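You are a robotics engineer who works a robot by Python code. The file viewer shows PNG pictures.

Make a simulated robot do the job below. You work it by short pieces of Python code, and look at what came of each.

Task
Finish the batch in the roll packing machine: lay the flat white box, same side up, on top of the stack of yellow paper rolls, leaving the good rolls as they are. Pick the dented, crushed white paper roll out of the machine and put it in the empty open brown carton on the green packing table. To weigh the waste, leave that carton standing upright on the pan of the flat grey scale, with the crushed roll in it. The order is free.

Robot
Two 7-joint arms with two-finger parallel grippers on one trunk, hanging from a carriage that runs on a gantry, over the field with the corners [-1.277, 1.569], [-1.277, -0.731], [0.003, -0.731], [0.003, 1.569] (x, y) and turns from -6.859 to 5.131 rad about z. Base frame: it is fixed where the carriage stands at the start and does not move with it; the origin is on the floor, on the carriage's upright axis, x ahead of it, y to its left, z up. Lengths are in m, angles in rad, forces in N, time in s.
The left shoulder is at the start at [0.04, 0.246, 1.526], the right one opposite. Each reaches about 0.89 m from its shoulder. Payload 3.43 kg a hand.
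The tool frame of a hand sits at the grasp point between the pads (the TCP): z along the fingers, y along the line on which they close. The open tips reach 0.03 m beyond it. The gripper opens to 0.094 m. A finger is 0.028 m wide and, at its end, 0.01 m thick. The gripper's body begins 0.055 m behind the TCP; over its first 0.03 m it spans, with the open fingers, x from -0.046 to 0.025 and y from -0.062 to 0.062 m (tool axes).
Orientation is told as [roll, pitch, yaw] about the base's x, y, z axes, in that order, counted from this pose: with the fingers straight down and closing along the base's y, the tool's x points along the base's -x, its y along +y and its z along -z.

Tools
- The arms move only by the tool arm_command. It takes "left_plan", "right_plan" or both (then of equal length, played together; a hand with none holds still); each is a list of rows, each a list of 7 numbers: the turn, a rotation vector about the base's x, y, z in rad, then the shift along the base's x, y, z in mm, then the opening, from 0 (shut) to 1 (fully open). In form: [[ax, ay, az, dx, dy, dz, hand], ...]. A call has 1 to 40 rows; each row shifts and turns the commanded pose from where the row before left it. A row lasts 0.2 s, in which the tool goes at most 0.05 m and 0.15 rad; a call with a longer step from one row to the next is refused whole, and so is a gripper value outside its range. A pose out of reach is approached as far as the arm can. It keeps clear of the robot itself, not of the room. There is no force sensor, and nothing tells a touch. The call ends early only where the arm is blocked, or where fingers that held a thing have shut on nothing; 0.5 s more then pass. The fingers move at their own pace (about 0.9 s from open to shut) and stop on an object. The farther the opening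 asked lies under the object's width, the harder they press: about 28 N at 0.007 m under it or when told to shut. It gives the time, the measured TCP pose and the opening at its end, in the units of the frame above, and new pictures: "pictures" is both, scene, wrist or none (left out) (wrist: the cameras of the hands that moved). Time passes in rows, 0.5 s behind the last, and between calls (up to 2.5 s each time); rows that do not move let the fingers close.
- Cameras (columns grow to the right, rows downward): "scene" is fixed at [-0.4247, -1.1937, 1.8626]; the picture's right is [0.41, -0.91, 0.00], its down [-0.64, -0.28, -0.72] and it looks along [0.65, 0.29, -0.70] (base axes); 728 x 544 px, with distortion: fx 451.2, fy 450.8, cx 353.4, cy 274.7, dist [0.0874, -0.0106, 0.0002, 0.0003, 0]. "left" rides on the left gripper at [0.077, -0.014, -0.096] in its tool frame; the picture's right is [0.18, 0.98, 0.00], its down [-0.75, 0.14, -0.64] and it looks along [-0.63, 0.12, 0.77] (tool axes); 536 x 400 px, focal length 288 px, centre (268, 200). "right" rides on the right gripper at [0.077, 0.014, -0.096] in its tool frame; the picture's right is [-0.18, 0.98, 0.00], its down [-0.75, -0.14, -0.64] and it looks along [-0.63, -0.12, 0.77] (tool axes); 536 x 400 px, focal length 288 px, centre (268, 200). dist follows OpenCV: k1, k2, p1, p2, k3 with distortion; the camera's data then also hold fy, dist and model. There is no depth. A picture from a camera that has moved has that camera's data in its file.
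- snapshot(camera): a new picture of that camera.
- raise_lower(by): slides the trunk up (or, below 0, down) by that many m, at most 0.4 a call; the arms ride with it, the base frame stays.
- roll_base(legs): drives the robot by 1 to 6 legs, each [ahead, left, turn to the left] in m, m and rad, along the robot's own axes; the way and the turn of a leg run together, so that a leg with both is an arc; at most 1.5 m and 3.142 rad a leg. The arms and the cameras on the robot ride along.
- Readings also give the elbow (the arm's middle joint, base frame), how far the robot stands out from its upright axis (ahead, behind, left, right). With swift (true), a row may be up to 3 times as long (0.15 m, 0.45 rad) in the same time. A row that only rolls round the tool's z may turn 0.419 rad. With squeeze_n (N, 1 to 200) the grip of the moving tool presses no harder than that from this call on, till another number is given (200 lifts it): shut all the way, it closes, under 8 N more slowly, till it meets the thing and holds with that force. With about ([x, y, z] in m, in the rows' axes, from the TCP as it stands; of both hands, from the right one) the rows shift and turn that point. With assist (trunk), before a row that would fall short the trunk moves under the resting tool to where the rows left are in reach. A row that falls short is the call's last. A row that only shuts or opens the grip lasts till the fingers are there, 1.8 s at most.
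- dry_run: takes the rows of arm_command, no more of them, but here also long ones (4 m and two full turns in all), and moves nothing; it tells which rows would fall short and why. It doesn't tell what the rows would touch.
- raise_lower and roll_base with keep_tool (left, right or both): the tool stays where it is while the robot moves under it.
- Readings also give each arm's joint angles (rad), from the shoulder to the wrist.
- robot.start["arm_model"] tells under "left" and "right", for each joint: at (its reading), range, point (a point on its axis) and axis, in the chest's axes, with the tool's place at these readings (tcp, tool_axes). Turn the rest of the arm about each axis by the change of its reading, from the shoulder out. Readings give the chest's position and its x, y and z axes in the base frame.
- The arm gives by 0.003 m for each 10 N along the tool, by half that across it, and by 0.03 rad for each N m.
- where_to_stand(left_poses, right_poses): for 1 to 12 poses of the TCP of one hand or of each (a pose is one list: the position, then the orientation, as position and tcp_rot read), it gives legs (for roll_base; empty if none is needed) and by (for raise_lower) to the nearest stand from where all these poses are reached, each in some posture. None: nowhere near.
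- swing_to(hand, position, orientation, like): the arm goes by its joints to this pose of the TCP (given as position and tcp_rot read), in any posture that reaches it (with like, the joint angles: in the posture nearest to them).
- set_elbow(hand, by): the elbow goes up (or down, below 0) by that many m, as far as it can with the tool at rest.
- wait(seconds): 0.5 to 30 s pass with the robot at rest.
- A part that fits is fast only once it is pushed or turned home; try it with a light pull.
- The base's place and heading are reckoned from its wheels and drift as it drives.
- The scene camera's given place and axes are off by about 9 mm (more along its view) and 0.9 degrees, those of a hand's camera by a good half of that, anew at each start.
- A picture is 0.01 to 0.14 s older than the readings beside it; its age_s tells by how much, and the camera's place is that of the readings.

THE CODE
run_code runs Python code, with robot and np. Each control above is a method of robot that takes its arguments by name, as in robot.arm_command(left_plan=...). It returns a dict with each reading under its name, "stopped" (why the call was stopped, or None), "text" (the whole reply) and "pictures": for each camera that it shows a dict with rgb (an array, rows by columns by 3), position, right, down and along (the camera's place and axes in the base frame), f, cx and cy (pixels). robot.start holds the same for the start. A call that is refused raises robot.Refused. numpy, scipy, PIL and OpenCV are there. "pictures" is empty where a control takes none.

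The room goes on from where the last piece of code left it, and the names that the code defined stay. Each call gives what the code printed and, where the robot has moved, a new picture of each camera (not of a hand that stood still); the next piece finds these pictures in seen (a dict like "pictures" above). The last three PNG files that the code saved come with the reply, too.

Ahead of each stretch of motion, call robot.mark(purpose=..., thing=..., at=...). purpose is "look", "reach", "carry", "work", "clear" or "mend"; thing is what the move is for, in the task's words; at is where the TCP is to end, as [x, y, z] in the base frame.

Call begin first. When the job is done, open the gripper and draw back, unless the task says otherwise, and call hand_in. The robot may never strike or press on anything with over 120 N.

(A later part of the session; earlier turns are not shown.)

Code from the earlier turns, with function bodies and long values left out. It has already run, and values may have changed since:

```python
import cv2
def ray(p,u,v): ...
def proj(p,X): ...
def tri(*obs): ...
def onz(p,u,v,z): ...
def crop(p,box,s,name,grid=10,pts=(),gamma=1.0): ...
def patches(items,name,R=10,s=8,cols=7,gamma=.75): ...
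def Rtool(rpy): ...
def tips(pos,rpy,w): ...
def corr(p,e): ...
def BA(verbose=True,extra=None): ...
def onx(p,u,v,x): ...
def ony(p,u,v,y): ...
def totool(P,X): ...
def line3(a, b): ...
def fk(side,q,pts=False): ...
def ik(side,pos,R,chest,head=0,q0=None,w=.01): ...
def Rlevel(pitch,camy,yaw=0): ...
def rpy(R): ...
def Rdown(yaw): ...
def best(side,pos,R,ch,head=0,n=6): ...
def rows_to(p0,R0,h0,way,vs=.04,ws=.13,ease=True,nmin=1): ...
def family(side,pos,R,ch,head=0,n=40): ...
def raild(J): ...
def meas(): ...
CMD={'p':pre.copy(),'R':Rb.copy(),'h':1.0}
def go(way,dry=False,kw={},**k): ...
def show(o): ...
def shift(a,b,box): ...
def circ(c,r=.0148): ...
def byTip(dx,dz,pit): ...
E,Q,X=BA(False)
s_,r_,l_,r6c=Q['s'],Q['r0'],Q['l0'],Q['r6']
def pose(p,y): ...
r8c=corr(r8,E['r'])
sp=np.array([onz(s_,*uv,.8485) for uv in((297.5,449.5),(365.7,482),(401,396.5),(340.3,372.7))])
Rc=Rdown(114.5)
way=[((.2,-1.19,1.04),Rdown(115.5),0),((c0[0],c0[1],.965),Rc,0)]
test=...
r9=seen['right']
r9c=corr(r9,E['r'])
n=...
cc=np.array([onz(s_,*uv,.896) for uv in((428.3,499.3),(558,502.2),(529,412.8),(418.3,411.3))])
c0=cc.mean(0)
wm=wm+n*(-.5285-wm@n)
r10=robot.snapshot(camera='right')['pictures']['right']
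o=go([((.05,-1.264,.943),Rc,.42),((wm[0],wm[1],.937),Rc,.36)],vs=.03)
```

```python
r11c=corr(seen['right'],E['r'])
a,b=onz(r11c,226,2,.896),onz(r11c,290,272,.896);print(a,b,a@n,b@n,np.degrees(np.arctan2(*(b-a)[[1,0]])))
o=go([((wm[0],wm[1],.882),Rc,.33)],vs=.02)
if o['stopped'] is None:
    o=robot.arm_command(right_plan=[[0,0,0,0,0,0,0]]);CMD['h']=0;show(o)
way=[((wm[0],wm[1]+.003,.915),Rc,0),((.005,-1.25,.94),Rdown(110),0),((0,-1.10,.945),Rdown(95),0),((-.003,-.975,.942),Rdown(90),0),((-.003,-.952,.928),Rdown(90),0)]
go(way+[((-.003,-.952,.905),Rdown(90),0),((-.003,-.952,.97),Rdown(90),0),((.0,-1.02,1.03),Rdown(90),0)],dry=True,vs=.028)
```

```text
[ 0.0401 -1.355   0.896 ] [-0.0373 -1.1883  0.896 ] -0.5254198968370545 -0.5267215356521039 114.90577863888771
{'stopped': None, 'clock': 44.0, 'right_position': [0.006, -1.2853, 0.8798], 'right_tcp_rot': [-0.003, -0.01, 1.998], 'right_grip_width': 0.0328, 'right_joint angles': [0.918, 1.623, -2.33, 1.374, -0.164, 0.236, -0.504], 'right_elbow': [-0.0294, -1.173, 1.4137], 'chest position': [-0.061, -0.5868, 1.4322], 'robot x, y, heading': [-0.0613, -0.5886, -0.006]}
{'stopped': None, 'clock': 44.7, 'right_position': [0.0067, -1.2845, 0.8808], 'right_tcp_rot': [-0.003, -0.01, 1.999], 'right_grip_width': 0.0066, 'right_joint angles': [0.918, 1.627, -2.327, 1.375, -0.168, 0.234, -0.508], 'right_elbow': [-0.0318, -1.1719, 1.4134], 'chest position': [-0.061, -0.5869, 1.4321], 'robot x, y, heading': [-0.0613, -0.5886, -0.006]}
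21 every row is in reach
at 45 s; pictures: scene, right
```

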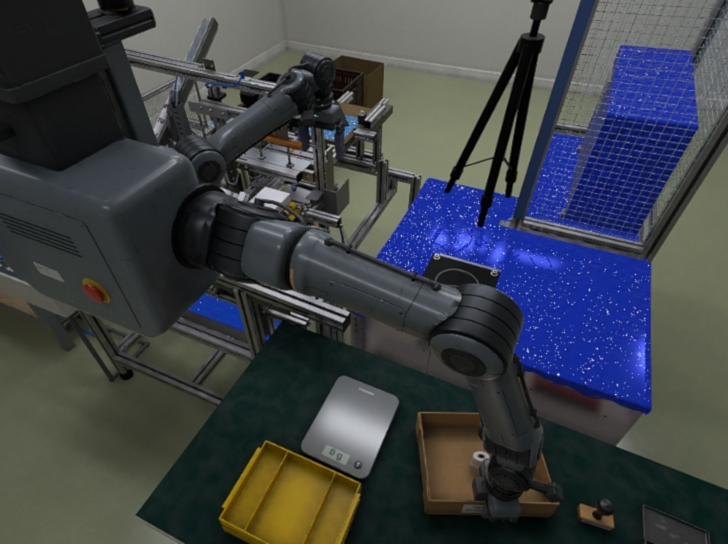

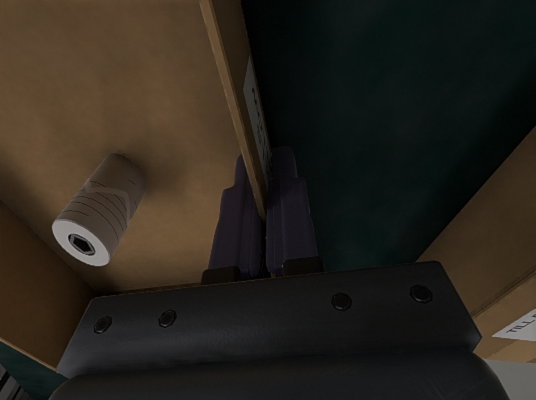

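```python
r12=seen['right']
robot.mark(purpose='carry',thing='open brown carton',at=[-.003,-.952,.904])
o=go(way[:2],vs=.02,kw={'pictures':'wrist'})
def shift2(a,b,box,m=40):
    g=lambda p:p['rgb'].mean(2).astype(np.float32)
    r=cv2.matchTemplate(g(b)[box[1]-m:box[3]+m,box[0]-m:box[2]+m],g(a)[box[1]:box[3],box[0]:box[2]],cv2.TM_CCOEFF_NORMED);_,s,_,l=cv2.minMaxLoc(r);return np.array(l)-m,s
d,m=shift2(r12,o['pictures']['right'],(48,212,116,272));print(d,m)
if o['stopped'] is None and np.abs(d).max()<10 and m>.7:
    o=go(way[2:],vs=.028)
```

```text
{'stopped': None, 'clock': 46.2, 'right_position': [0.0049, -1.2506, 0.9404], 'right_tcp_rot': [0.0, -0.009, 1.923], 'right_grip_width': 0.0065, 'right_joint angles': [0.864, 1.855, -2.068, 1.655, -0.386, 0.115, -0.543], 'right_elbow': [-0.0823, -1.1667, 1.4645], 'chest position': [-0.061, -0.5869, 1.4321], 'robot x, y, heading': [-0.0613, -0.5886, -0.006]}
[0 0] 0.9875594973564148
{'stopped': None, 'clock': 49.0, 'right_position': [-0.0012, -0.9515, 0.9269], 'right_tcp_rot': [-0.003, -0.005, 1.57], 'right_grip_width': 0.0065, 'right_joint angles': [0.721, 1.585, -2.196, 2.32, -0.127, -0.73, 0.075], 'right_elbow': [-0.0216, -1.1721, 1.4034], 'chest position': [-0.061, -0.5869, 1.4322], 'robot x, y, heading': [-0.0613, -0.5886, -0.006]}
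at 49 s; pictures: scene, right
```

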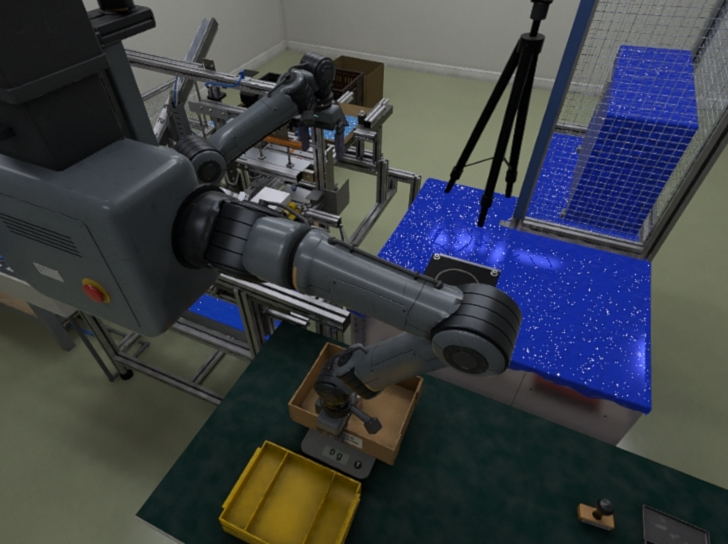

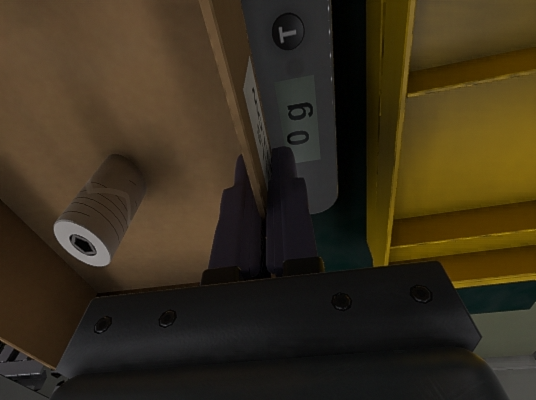

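```python
r13c=corr(seen['right'],E['r'])
print('button',tri((s_,357.3,464.3),(r13c,288,31.5)),onz(r13c,272.5,33,.8485))
print('carton corners',[onz(s_,*uv,.942) for uv in((289,405),(396,451),(423,376),(328,343))])
o=go([((-.003,-.952,.9035),Rdown(90),0)],vs=.008)
crop(robot.snapshot(camera='right')['pictures']['right'],(200,0,400,220),3,'a.png',grid=0,gamma=.5)
```

```text
button (array([-0.0239, -1.0046,  0.8422]), [0.0002, 0.0002]) [-0.0153 -1.0068  0.8485]
carton corners [array([-0.007 , -0.8298,  0.942 ]), array([-0.0055, -1.0839,  0.942 ]), array([ 0.1881, -1.0785,  0.942 ]), array([ 0.1815, -0.831 ,  0.942 ])]
{'stopped': None, 'clock': 50.4, 'right_position': [-0.0013, -0.9532, 0.9025], 'right_tcp_rot': [-0.003, -0.005, 1.569], 'right_grip_width': 0.0065, 'right_joint angles': [0.695, 1.506, -2.204, 2.244, -0.079, -0.719, 0.089], 'right_elbow': [-0.0052, -1.1678, 1.384], 'chest position': [-0.0611, -0.5868, 1.4321], 'robot x, y, heading': [-0.0613, -0.5886, -0.006]}
at 50 s; pictures: scene, right, a.png
```

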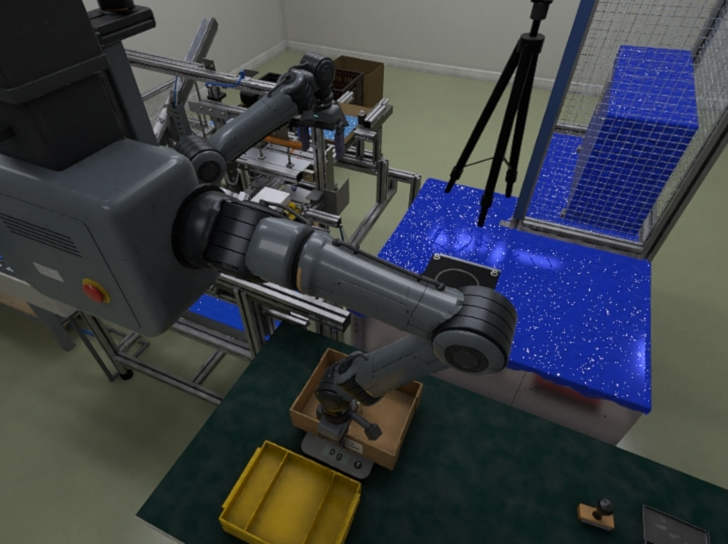

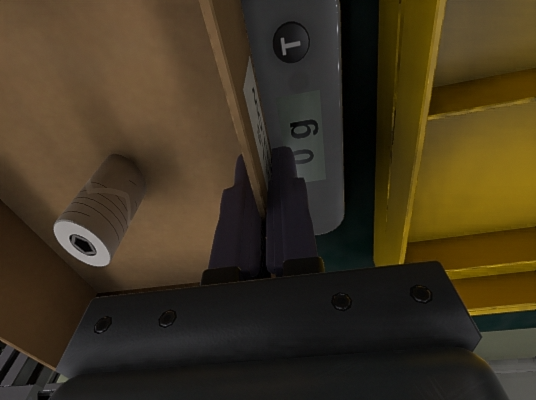

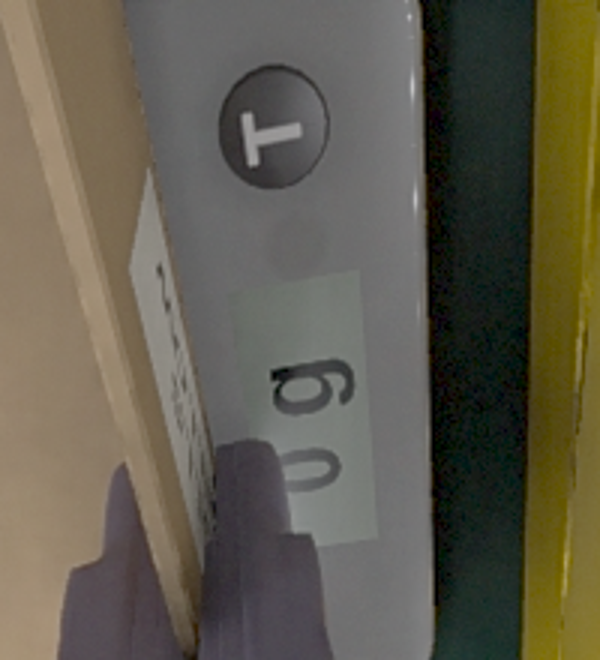

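```python
r14=seen['right'];r14c=corr(r14,E['r'])
print(tri((s_,357.3,464.3),(r14c,291,41.7)),tri((r13c,288,31.5),(r14c,291,41.7)),tri((r8c,512.5,199.5),(r14c,303,128)))
def disp(p):
    a=p['rgb'][100:180,280:325].astype(float).mean(2);return a
z=.9035
for dz in(.004,.0025):
    z-=dz
    o=go([((-.003,-.952,z),Rdown(90),0)],vs=.008,ease=False,kw={'pictures':'wrist'})
    p=robot.snapshot(camera='right')['pictures']['right']
    d,m=shift2(r14,p,(295,100,324,176),8);print(d,m)
    if m<.85:break
crop(p,(200,0,400,220),3,'a.png',grid=0,gamma=.5)
```

```text
(array([-0.0234, -1.0045,  0.8408]), [0.0003, 0.0003]) (array([-0.0242, -1.0018,  0.8261]), [0.0002, 0.0002]) (array([-0.0239, -0.9615,  0.8498]), [0.0001, 0.0001])
{'stopped': None, 'clock': 51.1, 'right_position': [-0.0033, -0.9515, 0.8997], 'right_tcp_rot': [-0.003, -0.005, 1.57], 'right_grip_width': 0.0065, 'right_joint angles': [0.689, 1.496, -2.206, 2.234, -0.07, -0.716, 0.089], 'right_elbow': [-0.0034, -1.1693, 1.3778], 'chest position': [-0.0611, -0.5869, 1.4321], 'robot x, y, heading': [-0.0613, -0.5886, -0.006]}
[-1 -7] 0.7982547283172607
at 51 s; pictures: scene, right, a.png
```

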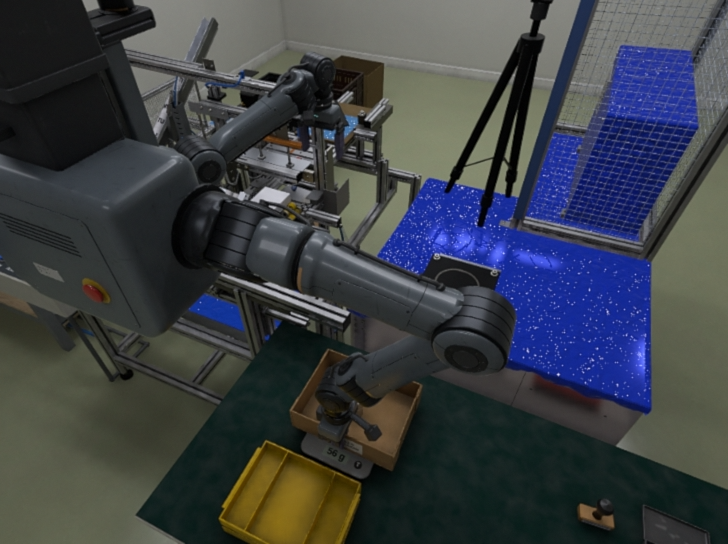

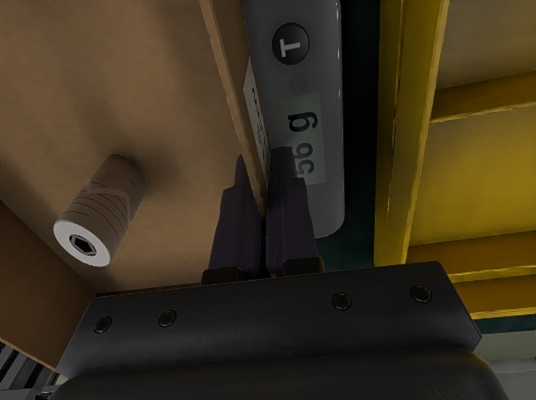

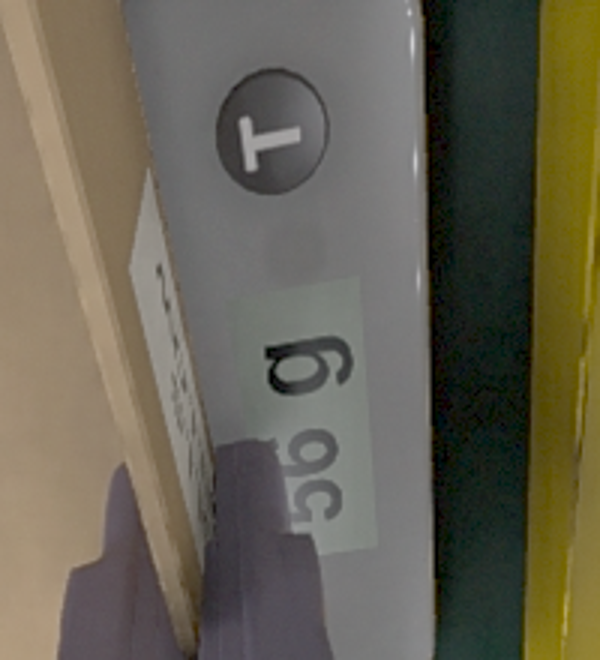

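```python
way=[((-.003,-.953,.962),Rdown(90),.35),((-.005,-1.0,1.01),Rdown(90),.7),((-.01,-1.11,1.05),Rdown(90),1)]
CMD['h']=.35
rows=rows_to(CMD['p'],CMD['R'],.35,way,vs=.035);t=robot.dry_run(right_plan=rows)['text'];print(t)
if 'would fall short' not in t:
    robot.mark(purpose='clear',thing='open brown carton',at=[-.01,-1.11,1.05])
    o=robot.arm_command(right_plan=[[0,0,0,0,0,0,.35]]);show(o)
    o=go(way,vs=.035)
    lf=robot.snapshot(camera='left')['pictures']['left'];crop(lf,(280,0,536,200),4,'a.png',grid=0,gamma=.8)
    sf=robot.snapshot(camera='scene')['pictures']['scene'];crop(sf,(210,320,460,544),4,'b.png',grid=0,gamma=.7)
```

```text
every row is in reach
{'stopped': None, 'clock': 51.8, 'right_position': [-0.0023, -0.9529, 0.8997], 'right_tcp_rot': [-0.002, -0.007, 1.571], 'right_grip_width': 0.0329, 'right_joint angles': [0.691, 1.497, -2.204, 2.232, -0.073, -0.71, 0.089], 'right_elbow': [-0.0029, -1.1663, 1.3815], 'chest position': [-0.061, -0.5869, 1.4321], 'robot x, y, heading': [-0.0613, -0.5886, -0.006]}
{'stopped': None, 'clock': 54.1, 'right_position': [-0.0111, -1.1104, 1.0492], 'right_tcp_rot': [-0.002, -0.007, 1.572], 'right_grip_width': 0.0938, 'right_joint angles': [0.661, 2.224, -1.815, 2.307, -0.468, -0.145, -0.093], 'right_elbow': [-0.1417, -1.1211, 1.5725], 'chest position': [-0.061, -0.5868, 1.4321], 'robot x, y, heading': [-0.0613, -0.5886, -0.006]}
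at 54 s; pictures: scene, right, a.png, b.png
```

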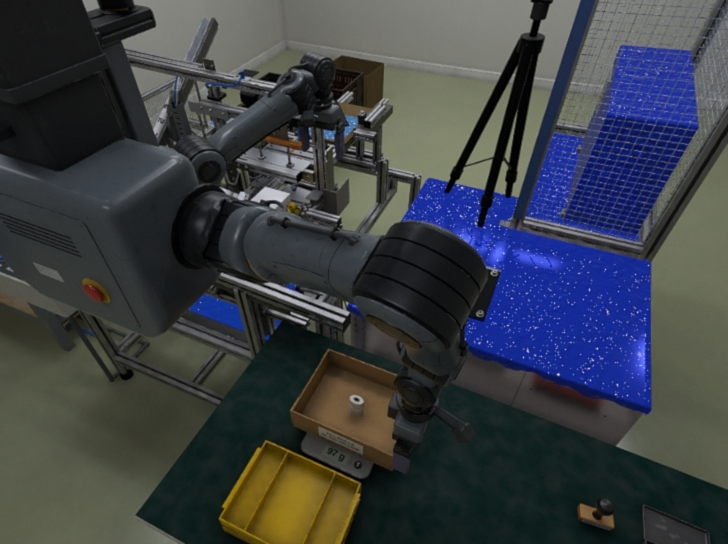

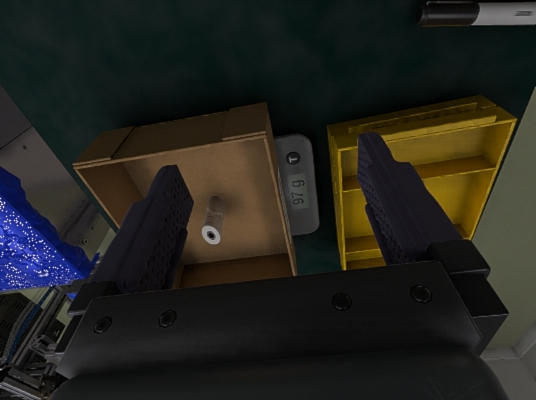

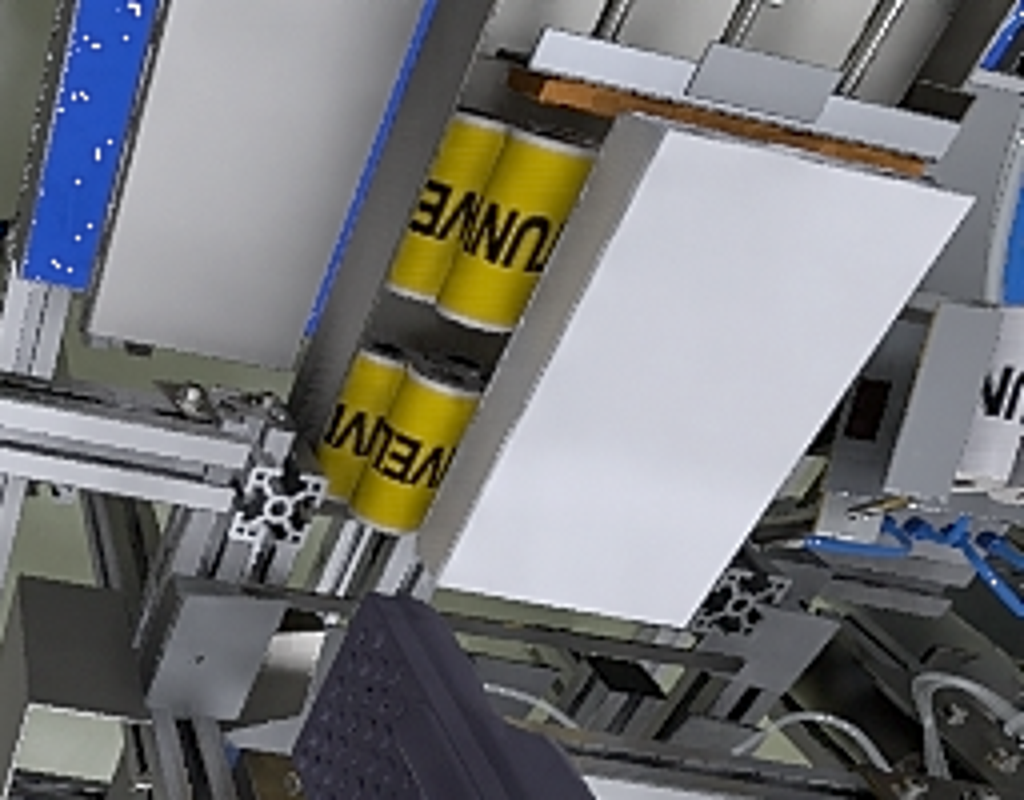

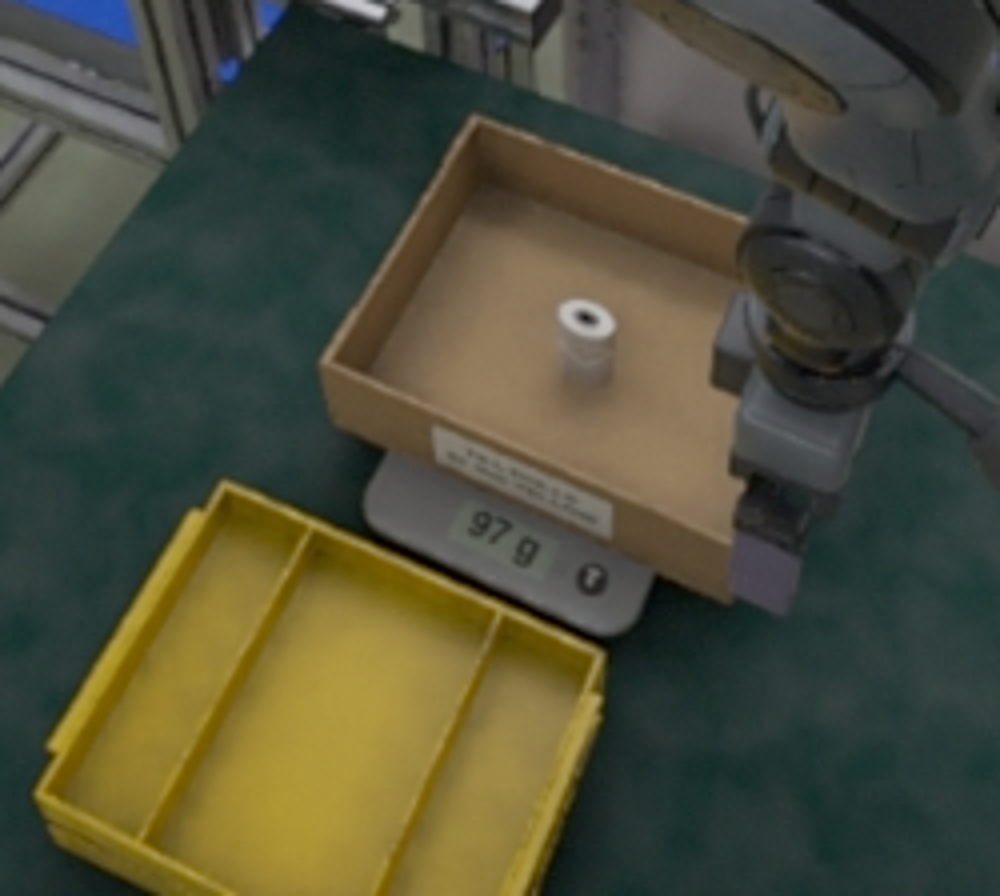

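Request:
hand_in()

```text
Handed in.
```

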